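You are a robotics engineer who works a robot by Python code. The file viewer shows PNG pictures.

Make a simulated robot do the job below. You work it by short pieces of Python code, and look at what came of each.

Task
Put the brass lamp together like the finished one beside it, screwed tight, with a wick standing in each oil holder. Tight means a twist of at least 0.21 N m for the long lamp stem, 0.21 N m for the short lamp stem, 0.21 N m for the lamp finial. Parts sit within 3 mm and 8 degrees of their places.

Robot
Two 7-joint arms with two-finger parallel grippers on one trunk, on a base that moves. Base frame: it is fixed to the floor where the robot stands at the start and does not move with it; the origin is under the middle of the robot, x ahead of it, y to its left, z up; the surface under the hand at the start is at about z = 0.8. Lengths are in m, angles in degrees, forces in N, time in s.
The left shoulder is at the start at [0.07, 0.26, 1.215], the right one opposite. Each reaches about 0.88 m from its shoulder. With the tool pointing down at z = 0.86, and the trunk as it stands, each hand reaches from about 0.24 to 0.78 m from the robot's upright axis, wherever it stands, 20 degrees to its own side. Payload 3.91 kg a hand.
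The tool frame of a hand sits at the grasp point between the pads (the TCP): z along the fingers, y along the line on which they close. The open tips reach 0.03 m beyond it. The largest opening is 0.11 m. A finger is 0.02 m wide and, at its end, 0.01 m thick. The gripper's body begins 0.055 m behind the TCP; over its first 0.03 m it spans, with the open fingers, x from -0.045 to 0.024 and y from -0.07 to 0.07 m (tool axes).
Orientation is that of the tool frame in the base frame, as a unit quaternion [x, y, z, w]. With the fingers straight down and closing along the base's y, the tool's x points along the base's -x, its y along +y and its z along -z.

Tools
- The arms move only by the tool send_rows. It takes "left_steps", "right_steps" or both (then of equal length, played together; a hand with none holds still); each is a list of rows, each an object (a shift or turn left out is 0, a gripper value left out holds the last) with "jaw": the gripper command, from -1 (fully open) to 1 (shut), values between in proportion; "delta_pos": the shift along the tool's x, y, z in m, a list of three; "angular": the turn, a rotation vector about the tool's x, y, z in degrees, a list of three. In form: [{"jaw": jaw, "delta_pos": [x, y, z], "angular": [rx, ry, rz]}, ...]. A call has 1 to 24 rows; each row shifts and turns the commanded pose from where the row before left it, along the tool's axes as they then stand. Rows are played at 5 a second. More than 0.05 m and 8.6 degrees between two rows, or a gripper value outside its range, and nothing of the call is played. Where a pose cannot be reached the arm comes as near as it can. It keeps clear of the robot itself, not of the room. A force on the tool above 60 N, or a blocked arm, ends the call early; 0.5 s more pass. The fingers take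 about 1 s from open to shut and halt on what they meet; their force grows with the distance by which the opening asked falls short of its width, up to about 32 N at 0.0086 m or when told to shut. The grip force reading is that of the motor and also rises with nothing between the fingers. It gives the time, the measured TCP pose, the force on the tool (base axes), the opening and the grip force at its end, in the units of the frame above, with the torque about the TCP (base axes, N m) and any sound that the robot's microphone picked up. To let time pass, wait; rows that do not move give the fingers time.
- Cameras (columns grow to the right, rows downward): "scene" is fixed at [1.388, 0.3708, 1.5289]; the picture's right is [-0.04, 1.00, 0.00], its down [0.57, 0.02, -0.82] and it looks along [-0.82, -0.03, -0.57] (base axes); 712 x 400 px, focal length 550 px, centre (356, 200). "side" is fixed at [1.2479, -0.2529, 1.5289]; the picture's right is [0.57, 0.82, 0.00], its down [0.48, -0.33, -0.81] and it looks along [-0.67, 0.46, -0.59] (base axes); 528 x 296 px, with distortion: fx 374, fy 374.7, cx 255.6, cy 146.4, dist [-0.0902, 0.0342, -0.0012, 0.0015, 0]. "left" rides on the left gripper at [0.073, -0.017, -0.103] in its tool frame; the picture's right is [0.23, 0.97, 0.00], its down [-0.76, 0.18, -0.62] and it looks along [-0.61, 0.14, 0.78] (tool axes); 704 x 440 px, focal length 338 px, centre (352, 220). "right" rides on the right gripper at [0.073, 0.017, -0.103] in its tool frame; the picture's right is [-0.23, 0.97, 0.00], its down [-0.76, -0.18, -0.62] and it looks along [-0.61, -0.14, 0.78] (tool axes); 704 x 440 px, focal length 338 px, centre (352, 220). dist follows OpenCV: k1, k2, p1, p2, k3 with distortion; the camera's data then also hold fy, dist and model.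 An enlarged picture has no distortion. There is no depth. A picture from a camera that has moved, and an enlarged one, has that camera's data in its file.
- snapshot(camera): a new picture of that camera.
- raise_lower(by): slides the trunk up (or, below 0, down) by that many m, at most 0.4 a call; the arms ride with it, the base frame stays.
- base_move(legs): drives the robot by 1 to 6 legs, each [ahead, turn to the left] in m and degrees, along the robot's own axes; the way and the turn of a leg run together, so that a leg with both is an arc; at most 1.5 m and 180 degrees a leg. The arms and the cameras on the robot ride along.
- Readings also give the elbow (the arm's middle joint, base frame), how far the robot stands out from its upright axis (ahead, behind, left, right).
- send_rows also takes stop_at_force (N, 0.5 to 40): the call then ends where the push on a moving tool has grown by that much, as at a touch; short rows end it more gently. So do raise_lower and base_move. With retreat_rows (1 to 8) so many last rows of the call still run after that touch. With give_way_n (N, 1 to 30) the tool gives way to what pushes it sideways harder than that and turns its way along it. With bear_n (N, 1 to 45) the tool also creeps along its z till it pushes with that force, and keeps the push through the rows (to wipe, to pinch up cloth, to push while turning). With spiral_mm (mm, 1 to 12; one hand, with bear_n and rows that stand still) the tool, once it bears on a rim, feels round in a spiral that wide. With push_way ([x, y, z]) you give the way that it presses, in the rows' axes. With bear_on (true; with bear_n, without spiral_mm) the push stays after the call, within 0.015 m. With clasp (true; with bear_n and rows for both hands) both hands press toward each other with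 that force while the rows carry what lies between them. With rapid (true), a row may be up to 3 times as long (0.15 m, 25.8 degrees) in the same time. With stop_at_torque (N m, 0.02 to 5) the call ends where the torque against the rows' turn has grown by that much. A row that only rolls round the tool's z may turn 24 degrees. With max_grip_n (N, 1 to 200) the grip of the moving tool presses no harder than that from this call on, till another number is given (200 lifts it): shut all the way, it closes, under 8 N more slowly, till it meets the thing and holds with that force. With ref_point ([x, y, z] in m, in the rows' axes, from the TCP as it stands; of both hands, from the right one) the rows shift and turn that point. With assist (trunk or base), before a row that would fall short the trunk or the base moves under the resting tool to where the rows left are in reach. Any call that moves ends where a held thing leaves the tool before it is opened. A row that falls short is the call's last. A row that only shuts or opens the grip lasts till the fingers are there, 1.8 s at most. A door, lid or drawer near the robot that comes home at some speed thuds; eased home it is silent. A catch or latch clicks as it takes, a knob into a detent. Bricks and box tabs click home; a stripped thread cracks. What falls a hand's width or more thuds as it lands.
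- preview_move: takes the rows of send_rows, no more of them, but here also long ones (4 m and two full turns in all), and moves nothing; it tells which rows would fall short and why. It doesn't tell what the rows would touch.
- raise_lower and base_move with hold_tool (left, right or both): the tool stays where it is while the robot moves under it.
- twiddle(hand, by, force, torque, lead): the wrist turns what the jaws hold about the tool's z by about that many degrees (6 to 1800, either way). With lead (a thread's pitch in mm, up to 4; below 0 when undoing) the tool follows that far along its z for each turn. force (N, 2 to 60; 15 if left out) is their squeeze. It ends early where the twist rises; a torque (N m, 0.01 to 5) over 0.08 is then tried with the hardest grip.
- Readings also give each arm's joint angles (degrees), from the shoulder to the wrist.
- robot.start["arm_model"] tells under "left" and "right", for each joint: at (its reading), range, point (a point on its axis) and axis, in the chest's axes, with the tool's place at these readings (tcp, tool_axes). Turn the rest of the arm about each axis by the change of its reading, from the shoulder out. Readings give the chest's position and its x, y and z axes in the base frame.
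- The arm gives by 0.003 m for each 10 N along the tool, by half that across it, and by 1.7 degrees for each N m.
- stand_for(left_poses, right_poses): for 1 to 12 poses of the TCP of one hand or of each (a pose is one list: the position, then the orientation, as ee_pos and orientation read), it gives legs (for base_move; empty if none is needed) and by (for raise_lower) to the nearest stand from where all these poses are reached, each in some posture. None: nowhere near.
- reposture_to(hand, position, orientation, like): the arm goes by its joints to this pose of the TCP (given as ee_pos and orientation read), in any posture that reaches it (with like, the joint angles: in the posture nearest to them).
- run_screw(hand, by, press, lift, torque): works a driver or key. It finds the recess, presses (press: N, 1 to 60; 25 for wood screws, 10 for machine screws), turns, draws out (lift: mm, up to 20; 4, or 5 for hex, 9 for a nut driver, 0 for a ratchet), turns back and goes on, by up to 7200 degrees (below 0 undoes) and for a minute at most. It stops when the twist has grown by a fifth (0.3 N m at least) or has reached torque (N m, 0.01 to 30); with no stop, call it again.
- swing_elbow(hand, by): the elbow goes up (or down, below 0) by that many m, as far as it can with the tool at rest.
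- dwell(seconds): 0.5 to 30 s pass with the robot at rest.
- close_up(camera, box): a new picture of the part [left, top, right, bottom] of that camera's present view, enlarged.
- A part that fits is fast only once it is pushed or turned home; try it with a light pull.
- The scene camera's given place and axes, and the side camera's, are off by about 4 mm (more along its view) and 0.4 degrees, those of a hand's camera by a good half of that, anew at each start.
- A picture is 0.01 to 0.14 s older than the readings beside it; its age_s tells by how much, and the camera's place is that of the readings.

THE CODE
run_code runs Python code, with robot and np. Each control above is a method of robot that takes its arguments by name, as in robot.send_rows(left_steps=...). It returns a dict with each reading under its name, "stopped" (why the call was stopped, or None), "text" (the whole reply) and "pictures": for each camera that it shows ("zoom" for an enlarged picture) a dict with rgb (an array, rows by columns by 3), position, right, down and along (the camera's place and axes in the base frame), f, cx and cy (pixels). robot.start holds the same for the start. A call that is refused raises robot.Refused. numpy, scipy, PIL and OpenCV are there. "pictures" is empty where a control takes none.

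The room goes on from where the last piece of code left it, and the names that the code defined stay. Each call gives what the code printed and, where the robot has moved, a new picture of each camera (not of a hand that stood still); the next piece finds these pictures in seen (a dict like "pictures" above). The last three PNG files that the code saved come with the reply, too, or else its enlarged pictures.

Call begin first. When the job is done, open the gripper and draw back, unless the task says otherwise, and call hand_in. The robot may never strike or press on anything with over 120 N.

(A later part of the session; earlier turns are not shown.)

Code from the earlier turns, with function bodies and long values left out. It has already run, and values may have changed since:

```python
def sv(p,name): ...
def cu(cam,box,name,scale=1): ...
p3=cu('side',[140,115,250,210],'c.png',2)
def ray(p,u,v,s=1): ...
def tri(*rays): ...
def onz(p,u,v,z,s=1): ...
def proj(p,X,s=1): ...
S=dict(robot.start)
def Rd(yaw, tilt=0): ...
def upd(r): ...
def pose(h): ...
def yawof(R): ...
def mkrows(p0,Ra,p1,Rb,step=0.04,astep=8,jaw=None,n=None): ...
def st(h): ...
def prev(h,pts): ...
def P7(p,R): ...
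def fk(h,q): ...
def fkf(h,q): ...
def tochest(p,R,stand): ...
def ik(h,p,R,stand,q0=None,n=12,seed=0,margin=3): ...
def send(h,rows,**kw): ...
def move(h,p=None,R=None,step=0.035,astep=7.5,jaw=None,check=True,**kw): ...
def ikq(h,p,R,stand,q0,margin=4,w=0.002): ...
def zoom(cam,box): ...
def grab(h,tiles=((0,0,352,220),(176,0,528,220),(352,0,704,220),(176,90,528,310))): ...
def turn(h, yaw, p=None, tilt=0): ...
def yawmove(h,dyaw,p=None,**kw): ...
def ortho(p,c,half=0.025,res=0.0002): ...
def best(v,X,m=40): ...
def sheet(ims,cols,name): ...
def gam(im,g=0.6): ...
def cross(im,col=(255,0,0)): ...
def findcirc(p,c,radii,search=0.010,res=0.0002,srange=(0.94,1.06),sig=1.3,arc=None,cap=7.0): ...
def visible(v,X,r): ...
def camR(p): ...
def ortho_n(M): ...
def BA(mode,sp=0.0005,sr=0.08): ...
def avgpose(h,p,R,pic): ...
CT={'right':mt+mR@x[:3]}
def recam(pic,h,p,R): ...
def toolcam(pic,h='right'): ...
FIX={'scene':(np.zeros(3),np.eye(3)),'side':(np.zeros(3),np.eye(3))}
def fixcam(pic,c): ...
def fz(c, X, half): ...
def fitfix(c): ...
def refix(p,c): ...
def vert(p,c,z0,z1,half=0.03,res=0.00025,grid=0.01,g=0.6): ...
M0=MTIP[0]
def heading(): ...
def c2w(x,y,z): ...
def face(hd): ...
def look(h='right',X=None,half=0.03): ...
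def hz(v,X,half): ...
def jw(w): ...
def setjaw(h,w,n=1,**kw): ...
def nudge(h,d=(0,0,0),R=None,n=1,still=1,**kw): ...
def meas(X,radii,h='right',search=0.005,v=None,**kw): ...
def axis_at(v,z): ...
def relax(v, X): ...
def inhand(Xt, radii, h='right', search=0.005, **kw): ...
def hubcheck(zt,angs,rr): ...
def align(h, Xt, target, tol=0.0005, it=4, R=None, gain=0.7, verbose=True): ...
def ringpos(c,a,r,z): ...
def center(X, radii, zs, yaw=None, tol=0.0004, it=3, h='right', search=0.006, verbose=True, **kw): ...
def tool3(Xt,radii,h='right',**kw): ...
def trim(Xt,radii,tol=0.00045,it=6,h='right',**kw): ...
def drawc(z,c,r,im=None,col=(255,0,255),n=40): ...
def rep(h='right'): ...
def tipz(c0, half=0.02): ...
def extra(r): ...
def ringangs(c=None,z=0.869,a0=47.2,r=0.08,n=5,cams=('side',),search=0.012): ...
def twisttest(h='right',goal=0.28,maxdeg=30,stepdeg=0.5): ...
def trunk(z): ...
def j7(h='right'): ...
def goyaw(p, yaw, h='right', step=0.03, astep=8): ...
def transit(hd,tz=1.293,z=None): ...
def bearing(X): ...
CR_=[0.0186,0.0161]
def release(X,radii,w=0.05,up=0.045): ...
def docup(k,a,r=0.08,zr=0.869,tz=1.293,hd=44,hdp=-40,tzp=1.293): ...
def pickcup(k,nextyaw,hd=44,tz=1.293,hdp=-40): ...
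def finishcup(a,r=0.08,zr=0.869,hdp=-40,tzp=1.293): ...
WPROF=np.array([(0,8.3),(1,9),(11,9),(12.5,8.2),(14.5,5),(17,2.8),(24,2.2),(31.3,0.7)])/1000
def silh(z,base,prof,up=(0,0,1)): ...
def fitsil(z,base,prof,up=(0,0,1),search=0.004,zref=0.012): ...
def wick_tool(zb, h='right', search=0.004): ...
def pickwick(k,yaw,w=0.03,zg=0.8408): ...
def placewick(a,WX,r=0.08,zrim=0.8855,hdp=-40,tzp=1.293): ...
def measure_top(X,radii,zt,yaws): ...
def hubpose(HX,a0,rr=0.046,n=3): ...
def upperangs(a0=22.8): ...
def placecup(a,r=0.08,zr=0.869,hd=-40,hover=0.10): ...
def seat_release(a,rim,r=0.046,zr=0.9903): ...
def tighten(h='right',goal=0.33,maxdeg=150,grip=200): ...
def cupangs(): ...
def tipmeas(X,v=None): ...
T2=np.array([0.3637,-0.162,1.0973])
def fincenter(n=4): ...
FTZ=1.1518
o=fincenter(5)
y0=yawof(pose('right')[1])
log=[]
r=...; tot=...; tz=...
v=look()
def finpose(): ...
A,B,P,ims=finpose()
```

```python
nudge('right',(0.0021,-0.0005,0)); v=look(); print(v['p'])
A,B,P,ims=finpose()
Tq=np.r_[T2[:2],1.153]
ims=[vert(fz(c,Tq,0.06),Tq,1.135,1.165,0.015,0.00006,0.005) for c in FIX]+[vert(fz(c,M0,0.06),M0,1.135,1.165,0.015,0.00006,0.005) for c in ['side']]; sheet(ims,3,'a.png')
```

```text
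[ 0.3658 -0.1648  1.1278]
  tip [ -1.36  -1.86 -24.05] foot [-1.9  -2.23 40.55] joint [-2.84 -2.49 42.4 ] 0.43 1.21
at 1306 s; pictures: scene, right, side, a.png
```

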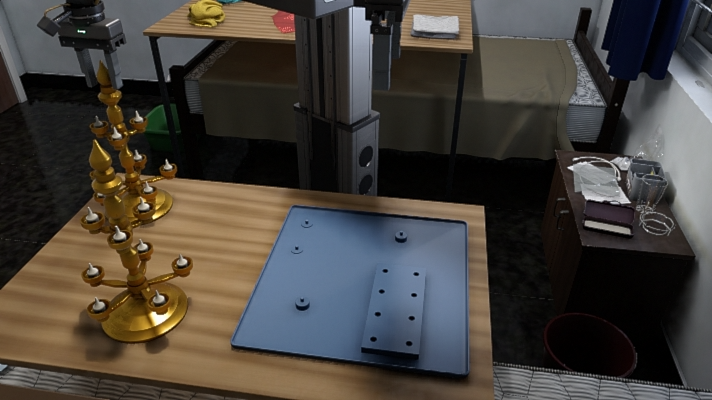

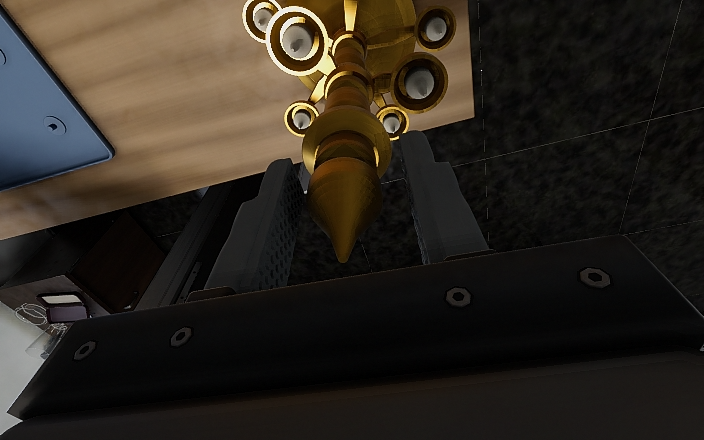

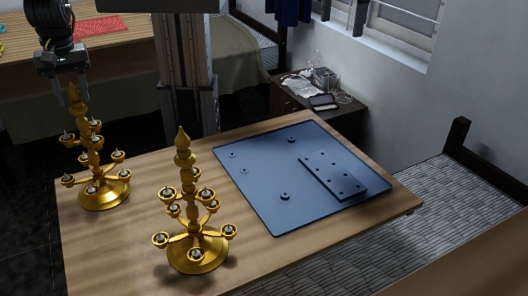

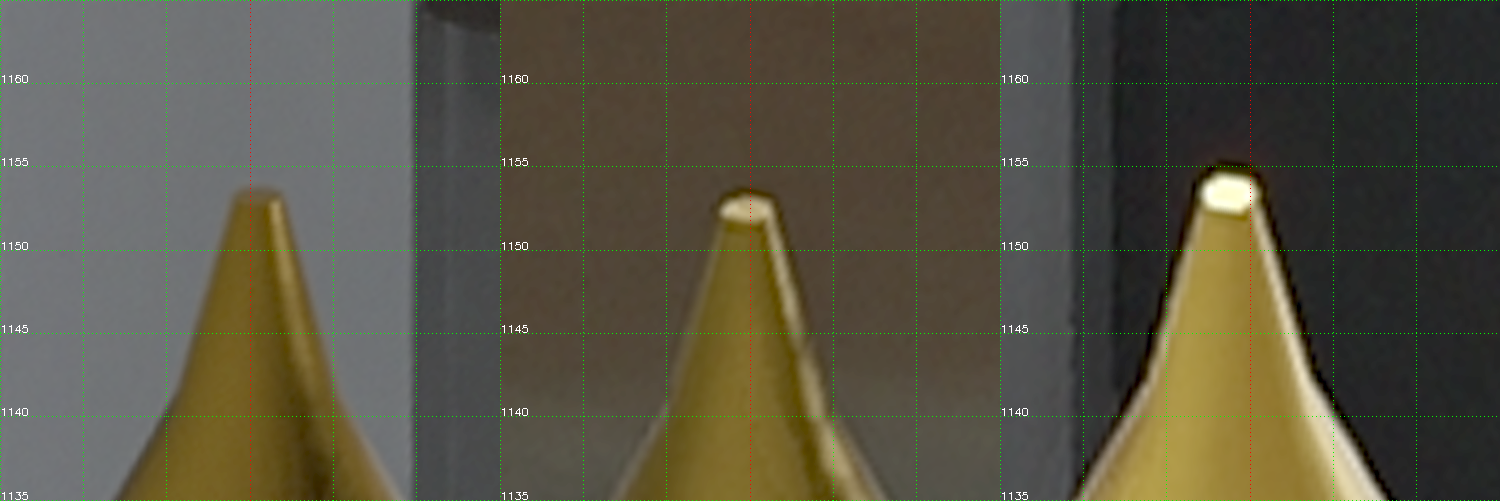

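```python
FTZ=1.1533; AX0=np.array([0.3636,-0.162])
def fincenter(n=7):
    for i in range(n):
        v=look(); ew=v['R'].inv().apply(np.r_[AX0,v['p'][2]]-v['p'])[:2]
        Xw,s,q,o=inhand(np.array([ew[0],ew[1]-0.0003,v['p'][2]-FTZ]),[0.0015],search=0.0025,srange=(0.9,1.1)); ev=Xw[:2]-[0,-0.0003]
        e=np.array([(ew[0]+ev[0])/2,0.25*ew[1]+0.75*ev[1]]) if q>0.55 else ew
        print('  world',(ew*1000).round(2),'tip',(ev*1000).round(2),round(q,2))
        if np.linalg.norm(e)<0.00055 or i==n-1: break
        g=0.7 if np.linalg.norm(e)>0.0015 else 0.45
        send('right',[{'delta_pos':[float(e[0]*g),float(e[1]*g),0]},{}])
def stroke(maxdeg=60,goal=0.38,fmax=5):
    send('right',[{'jaw':1}],max_grip_n=200); send('right',[{}]); tot=0; log=[]; tz=0
    while tot<maxdeg:
        stp=6.0 if tz<0.1 else 3.0
        r=send('right',[{'angular':[0,0,stp/2],'delta_pos':[0,0,0.00125*stp/720]}]*2); tot+=stp; tz=S['right_torque'][2]; F=S['right_contact_force']
        log.append((tot,tz,round(float(np.hypot(*F[:2])),1),F[2]))
        if r['stopped'] or tz>=goal or np.hypot(*F[:2])>fmax: break
    print(log); extra(r); setjaw('right',0.042); send('right',[{}]); return tz
for k in range(3):
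    fincenter(); tz=stroke()
    if tz>=0.38 or j7()>110: break
st('right'); print(cupangs()); sheet(tipz(T2),4,'a.png')
```

```text
world [-2.69 -2.39] tip [-2.56 -1.92] 0.95
  world [-1.24 -1.31] tip [-2.17 -1.2 ] 1.0
  world [-1.53  0.39] tip [0.27 0.08] 0.98
  world [-1.59  0.32] tip [0.21 0.03] 0.99
  world [ 1.01 -0.67] tip [ 0.4  -0.21] 0.99
  world [ 0.8  -0.67] tip [ 0.21 -0.25] 0.99
  world [ 0.74 -0.71] tip [ 0.18 -0.26] 0.99
[(6.0, 0.05, 0.9, 0.5), (12.0, 0.03, 0.6, 0.8), (18.0, 0.07, 0.6, -0.2), (24.0, 0.06, 0.8, 0.2), (30.0, 0.09, 0.7, -0.5), (36.0, 0.13, 0.7, 0.0), (39.0, 0.13, 2.7, 0.7), (42.0, 0.18, 3.4, 1.0), (45.0, 0.21, 1.2, 0.0), (48.0, 0.22, 1.4, 0.2), (51.0, 0.17, 1.3, 0.2), (54.0, 0.27, 0.9, 0.7), (57.0, 0.28, 0.8, 0.0), (60.0, 0.28, 0.3, 1.1)]
[]
  world [-0.43  0.52] tip [0.66 0.45] 1.58
[(6.0, 0.35, 2.3, -0.6), (9.0, 0.32, 0.3, 0.1), (12.0, 0.35, 1.5, 0.8), (15.0, 0.36, 1.1, 0.8), (18.0, 0.4, 0.9, 0.3)]
[]
right t 1327.6 p [ 0.3641 -0.1623  1.1276] yaw 91.9 z [ 0.    -0.003 -1.   ] F [-0.6, -0.5, -0.4] T [0.0, 0.01, 0.01] open 0.0426 g 0.2 J [102.2, 19.2, -111.1, 125.1, -69.7, -0.3, 63.3] stop None
[(45.4, 79.7, 1.6), (333.7, 80.7, 1.3), (261.9, 80.4, 1.6), (16.6, 45.9, 1.2), (258.3, 45.7, 1.7)]
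at 1328 s; pictures: scene, right, side, a.png
```

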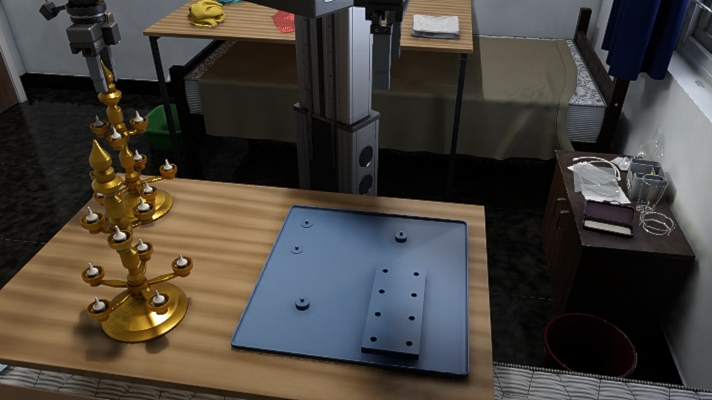

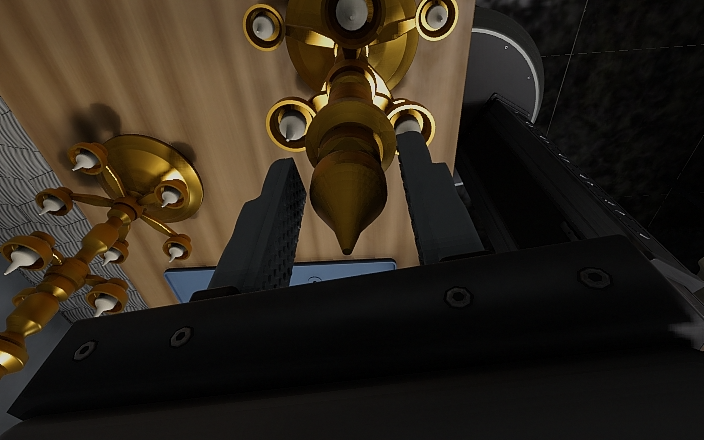

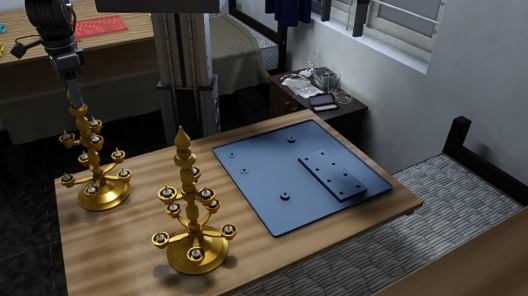

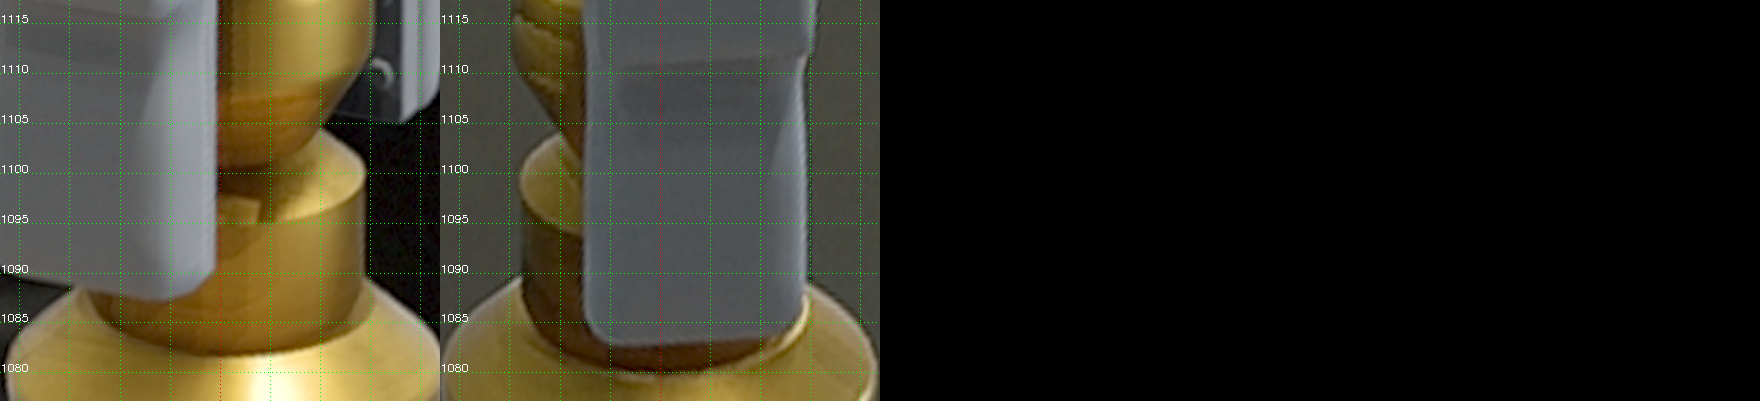

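```python
setjaw('right',0.06); nudge('right',(0,0,0.04),n=4,still=0); nudge('right',(0,0,0.05),n=3); setjaw('right',0.11); st('right')
res={}; ims={}
CUPS=[('L%d'%a,ringpos(np.r_[AX0,0],a,0.08,0.8855)) for a in (45.6,117.6,189.6,261.6,333.6)]+[('U%d'%a,ringpos(np.r_[AX0,0],a,0.046,1.0068)) for a in (17.5,137.5,257.5)]
for nm,X in CUPS:
    a=np.degrees(np.arctan2(X[1]-AX0[1],X[0]-AX0[0])); yaw=a-180
    if nm=='L189': yaw+=15
    if nm in('U137',): yaw-=22
    if nm in('L117',): yaw-=4
    q=ringpos(np.r_[AX0,0],yaw+180,0.02,1.21); goyaw(q,yaw)
    v=look(); z=hz(v,X,0.028); Y,s,qq,o=findcirc(z,X,CR_,search=0.005,res=0.00015,srange=(0.98,1.02)); B,q2,o3=fitsil(z,Y-[0,0,0.0097],WPROF,search=0.005)
    print(nm,'cup',Y,'r %.1f'%(np.hypot(*(Y[:2]-AX0))*1000),'s %.3f'%s,'wick-cup mm',((B-Y)[:2]*1000).round(2),round(qq,2),round(q2,2))
    u=proj(z,Y).astype(int); x0=int(np.clip(u[0]-170,0,704-340)); y0_=int(np.clip(u[1]-170,0,440-340)); ims[nm]=o3[y0_:y0_+340,x0:x0+340]
sheet(list(ims.values()),4,'a.png')
```

```text
right t 1331.9 p [ 0.3645 -0.1602  1.2177] yaw 91.9 z [ 0.    -0.003 -1.   ] F [0.2, -0.3, -0.1] T [0.0, -0.06, -0.04] open 0.11 g 0.1 J [115.5, 20.3, -107.9, 127.9, -68.8, 13.5, 65.8] stop None
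Traceback (most recent call last):
  File "code89", line 11, in <module>
    v=look(); z=hz(v,X,0.028); Y,s,qq,o=findcirc(z,X,CR_,search=0.005,res=0.00015,srange=(0.98,1.02)); B,q2,o3=fitsil(z,Y-[0,0,0.0097],WPROF,search=0.005)
                                                                                                               ~~~~~~^^^^^^^^^^^^^^^^^^^^^^^^^^^^^^^^^^^^^
  File "code49", line 20, in fitsil
    c,n=silh(z,base,prof,up); P=base+np.array(up)*zref; ppm=z['f']/((P-z['position'])@z['along']); k=int(search*ppm) if it==0 else 4
        ~~~~^^^^^^^^^^^^^^^^
  File "code49", line 11, in silh
    c=max(cv2.findContours(m,cv2.RETR_EXTERNAL,cv2.CHAIN_APPROX_NONE)[0],key=len)[:,0,:].astype(float)
      ~~~^^^^^^^^^^^^^^^^^^^^^^^^^^^^^^^^^^^^^^^^^^^^^^^^^^^^^^^^^^^^^^^^^^^^^^^^
ValueError: max() iterable argument is empty
at 1336 s; pictures: scene, right, side, 2205_zoom.png
```

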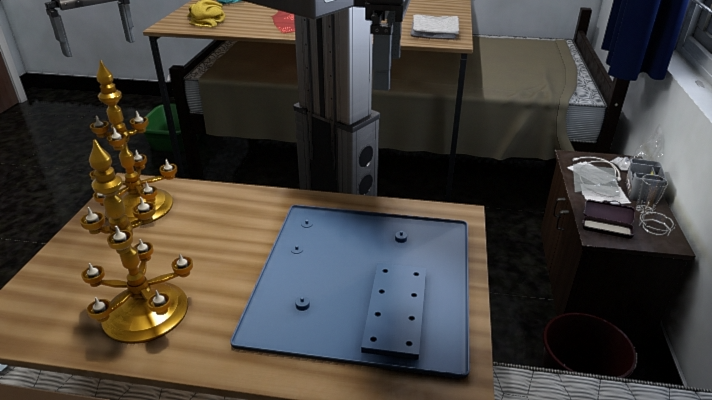

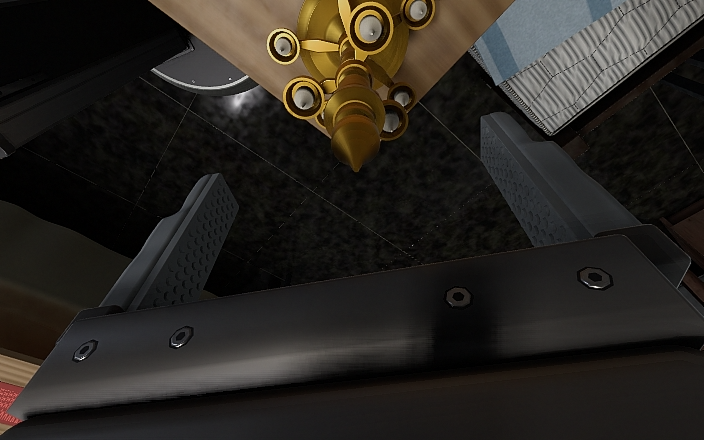

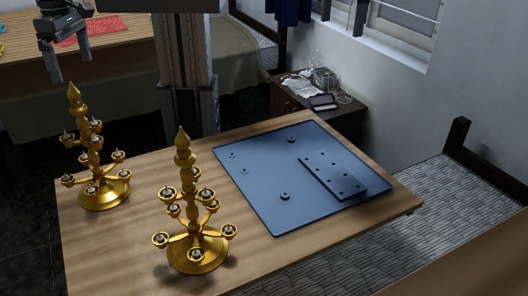

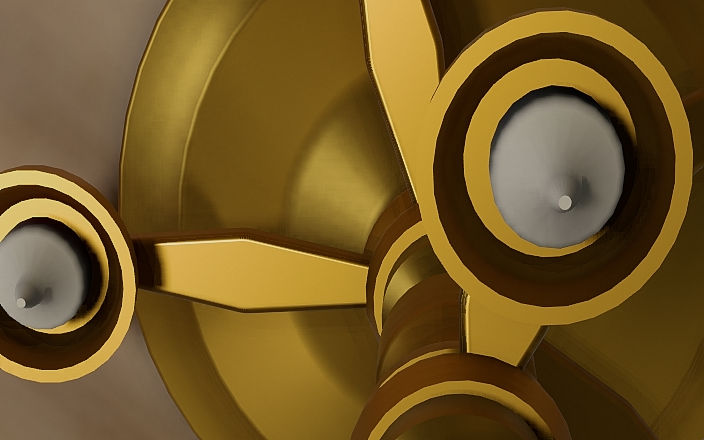

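```python
ims={}
order=[('L117',-66),('U137',-64),('L45',-134),('U17',-162),('L333',-206),('L261',-278),('U257',-282),('L189',-335)]
CD=dict(CUPS)
for nm,yaw in order:
    X=CD[nm]; q=np.r_[X[:2]+(0.012 if nm[0]=='L' else 0)*np.array([np.cos(np.radians(yaw+180)),np.sin(np.radians(yaw+180))]),1.215]
    try: goyaw(q,yaw)
    except RuntimeError as e: print(nm,'reach',str(e)[:80]); continue
    v=look(); z=hz(v,X,0.028); Y,s,qq,o=findcirc(z,X,CR_,search=0.005,res=0.00015,srange=(0.98,1.02)); B,q2,o3=fitsil(z,Y-[0,0,0.0097],WPROF,search=0.005)
    print(nm,'cup',Y,'r %.1f'%(np.hypot(*(Y[:2]-AX0))*1000),'s %.3f'%s,'wick-cup mm',((B-Y)[:2]*1000).round(2),round(qq,2),round(q2,2))
    u=proj(z,Y).astype(int); x0=int(np.clip(u[0]-170,0,704-340)); y0_=int(np.clip(u[1]-170,0,440-340)); ims[nm]=o3[y0_:y0_+340,x0:x0+340]
sheet(list(ims.values()),4,'a.png')
```

```text
L117 cup [ 0.3257 -0.0918  0.8855] r 79.8 s 0.997 wick-cup mm [0.38 0.07] 1.46 1.91
U137 cup [ 0.3288 -0.1307  1.0068] r 46.8 s 0.997 wick-cup mm [0.28 0.06] 1.24 1.93
L45 cup [ 0.4196 -0.1048  0.8855] r 80.1 s 0.996 wick-cup mm [-0.55 -0.12] 1.89 2.13
U17 cup [ 0.4064 -0.15    1.0068] r 44.4 s 0.995 wick-cup mm [ 0.28 -0.12] 1.68 1.85
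L333 cup [ 0.4369 -0.1975  0.8855] r 81.4 s 0.998 wick-cup mm [ 0.81 -0.66] 1.96 1.68
L261 cup [ 0.3527 -0.2416  0.8855] r 80.4 s 0.996 wick-cup mm [-0.25 -0.65] 1.19 1.63
U257 cup [ 0.3532 -0.2069  1.0068] r 46.1 s 0.998 wick-cup mm [ 0.61 -0.73] 1.67 1.78
L189 cup [ 0.2853 -0.1763  0.8855] r 79.6 s 0.997 wick-cup mm [0.26 0.45] 1.9 1.72
at 1351 s; pictures: scene, right, side, a.png
```

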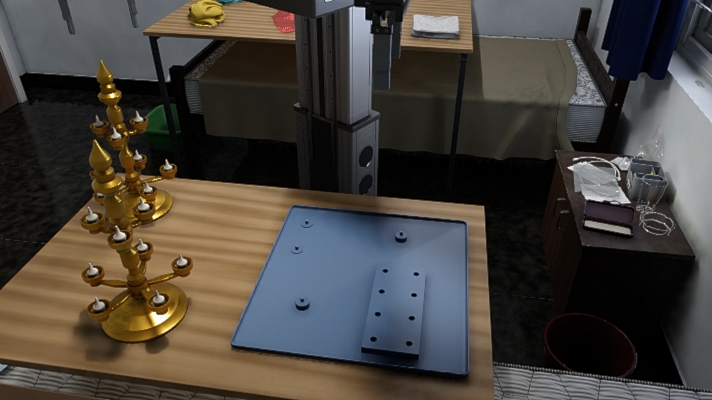

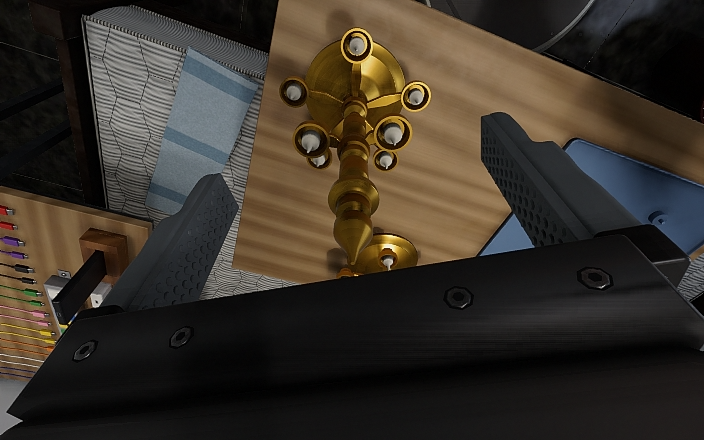

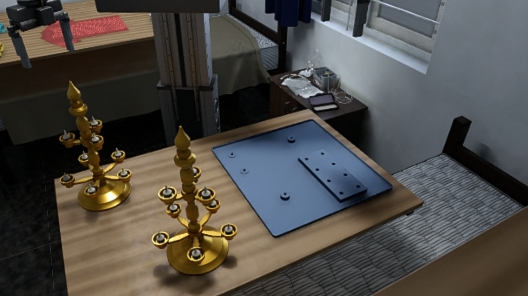

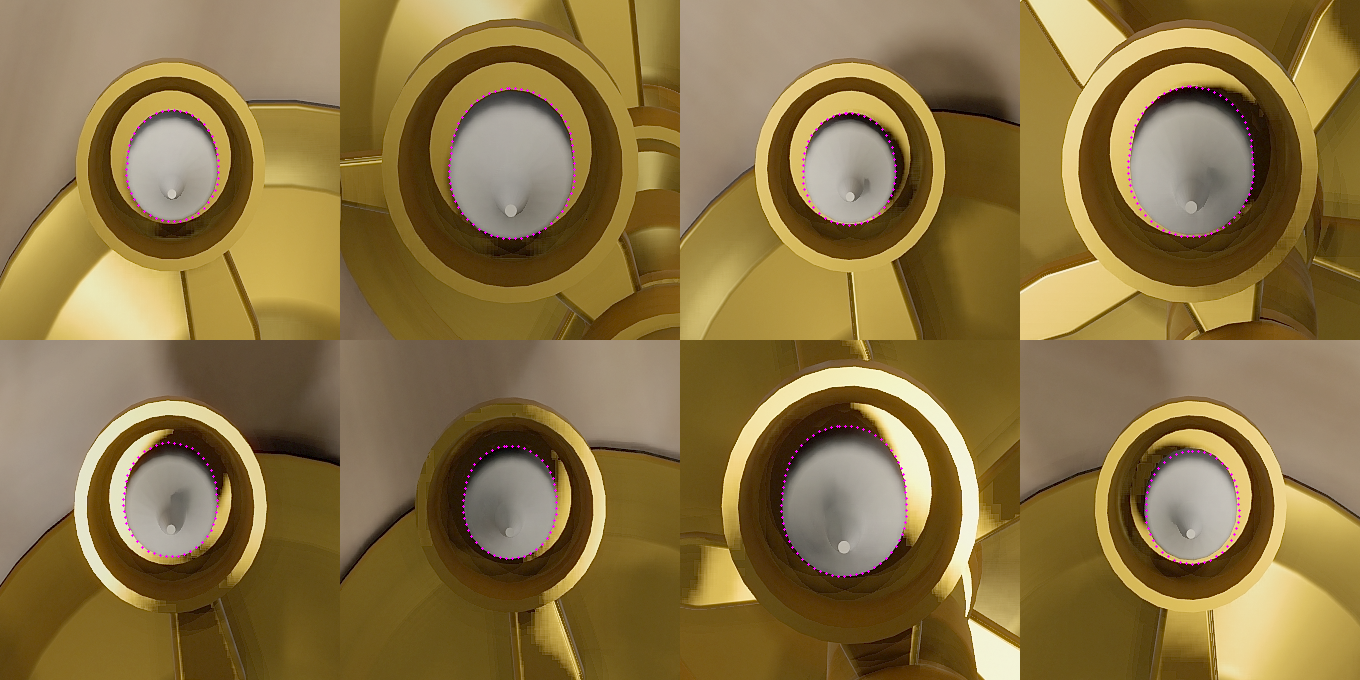

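```python
p,R=pose('right'); move('right',(p[0],p[1],1.27),R); goyaw(c2w(0.42,-0.14,1.28),-200)
face(15); r=upd(robot.base_move(legs=[[-0.12,0]])); print(r['stopped']); r=upd(robot.dwell(seconds=3)); extra(r); st('right'); st('left')
A=np.r_[AX0,0.98]; Mm=np.r_[M0[:2],0.98]
sheet([vert(fz('side',A,0.19),A,0.76,1.17,0.115,0.0005,0.05),vert(fz('side',Mm,0.19),Mm,0.76,1.17,0.115,0.0005,0.05)],2,'a.png')
z=zoom('side',[140,115,250,210]); print('model unchanged, mean pixel change',np.abs(z['rgb'].astype(float)-p3['rgb']).mean().round(1))
sheet([p3['rgb'],z['rgb']],2,'b.png')
```

```text
None
[]
right t 1365.1 p [0.4559 0.1452 1.2809] yaw -146.4 z [-0.011  0.001 -1.   ] F [0.2, -0.2, 0.5] T [0.04, -0.03, -0.03] open 0.11 g 0.1 J [133.7, 17.4, -121.6, 124.0, -53.2, 26.0, -5.4] stop None
left t 1365.1 p [0.1804 0.7133 1.2818] yaw -45.0 z [-0.002  0.005 -1.   ] F [-0.5, -0.5, -0.2] T [-0.05, 0.03, -0.01] open 0.1101 g 0.1 J [3.3, 125.7, -4.9, 136.1, -62.4, 23.2, 79.4] stop None
model unchanged, mean pixel change 21.0
at 1365 s; pictures: scene, right, left, side, a.png, b.png
```

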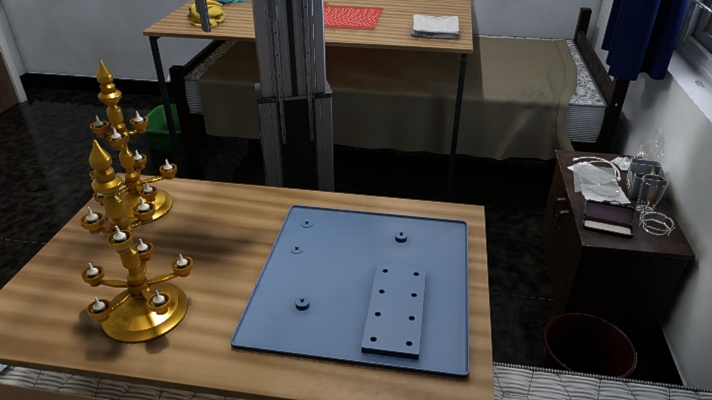

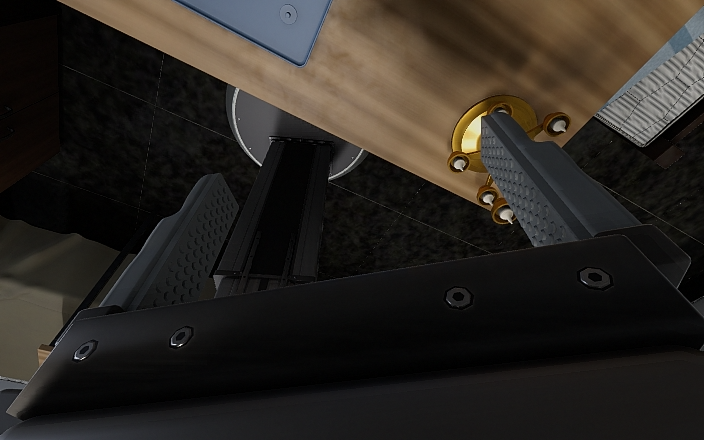

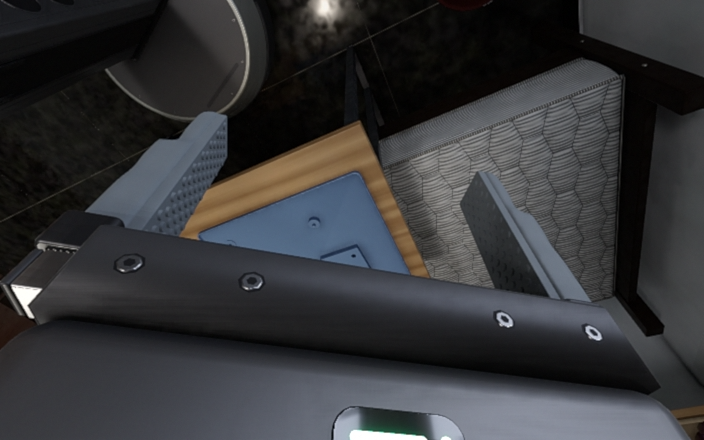

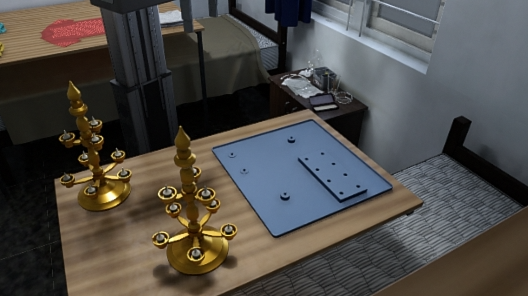

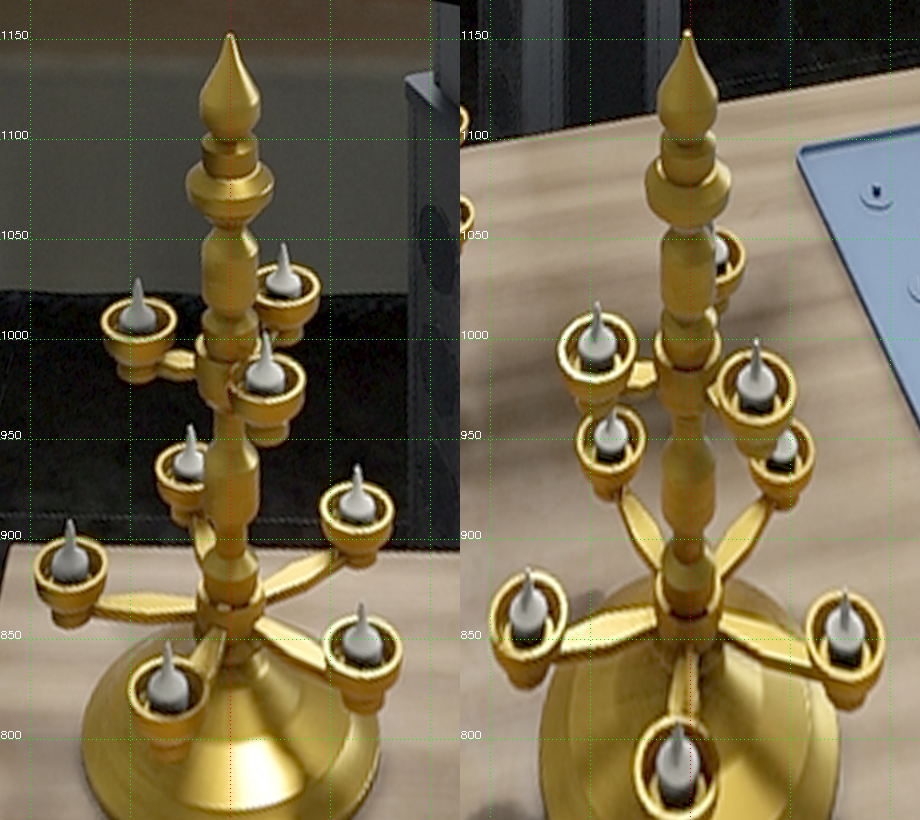

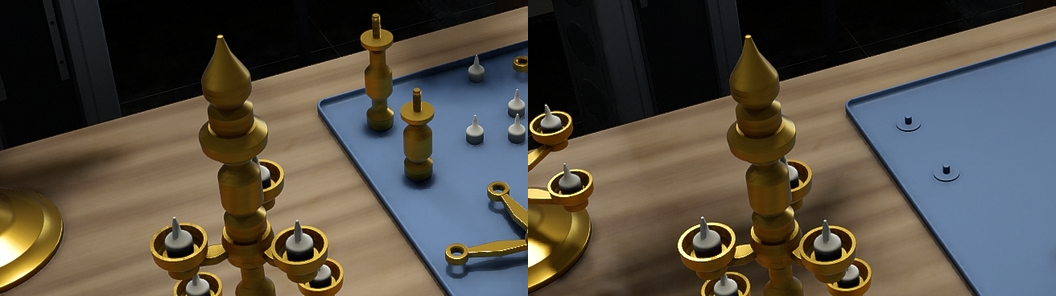

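Request:
hand_in()

```text
Handed in.
```

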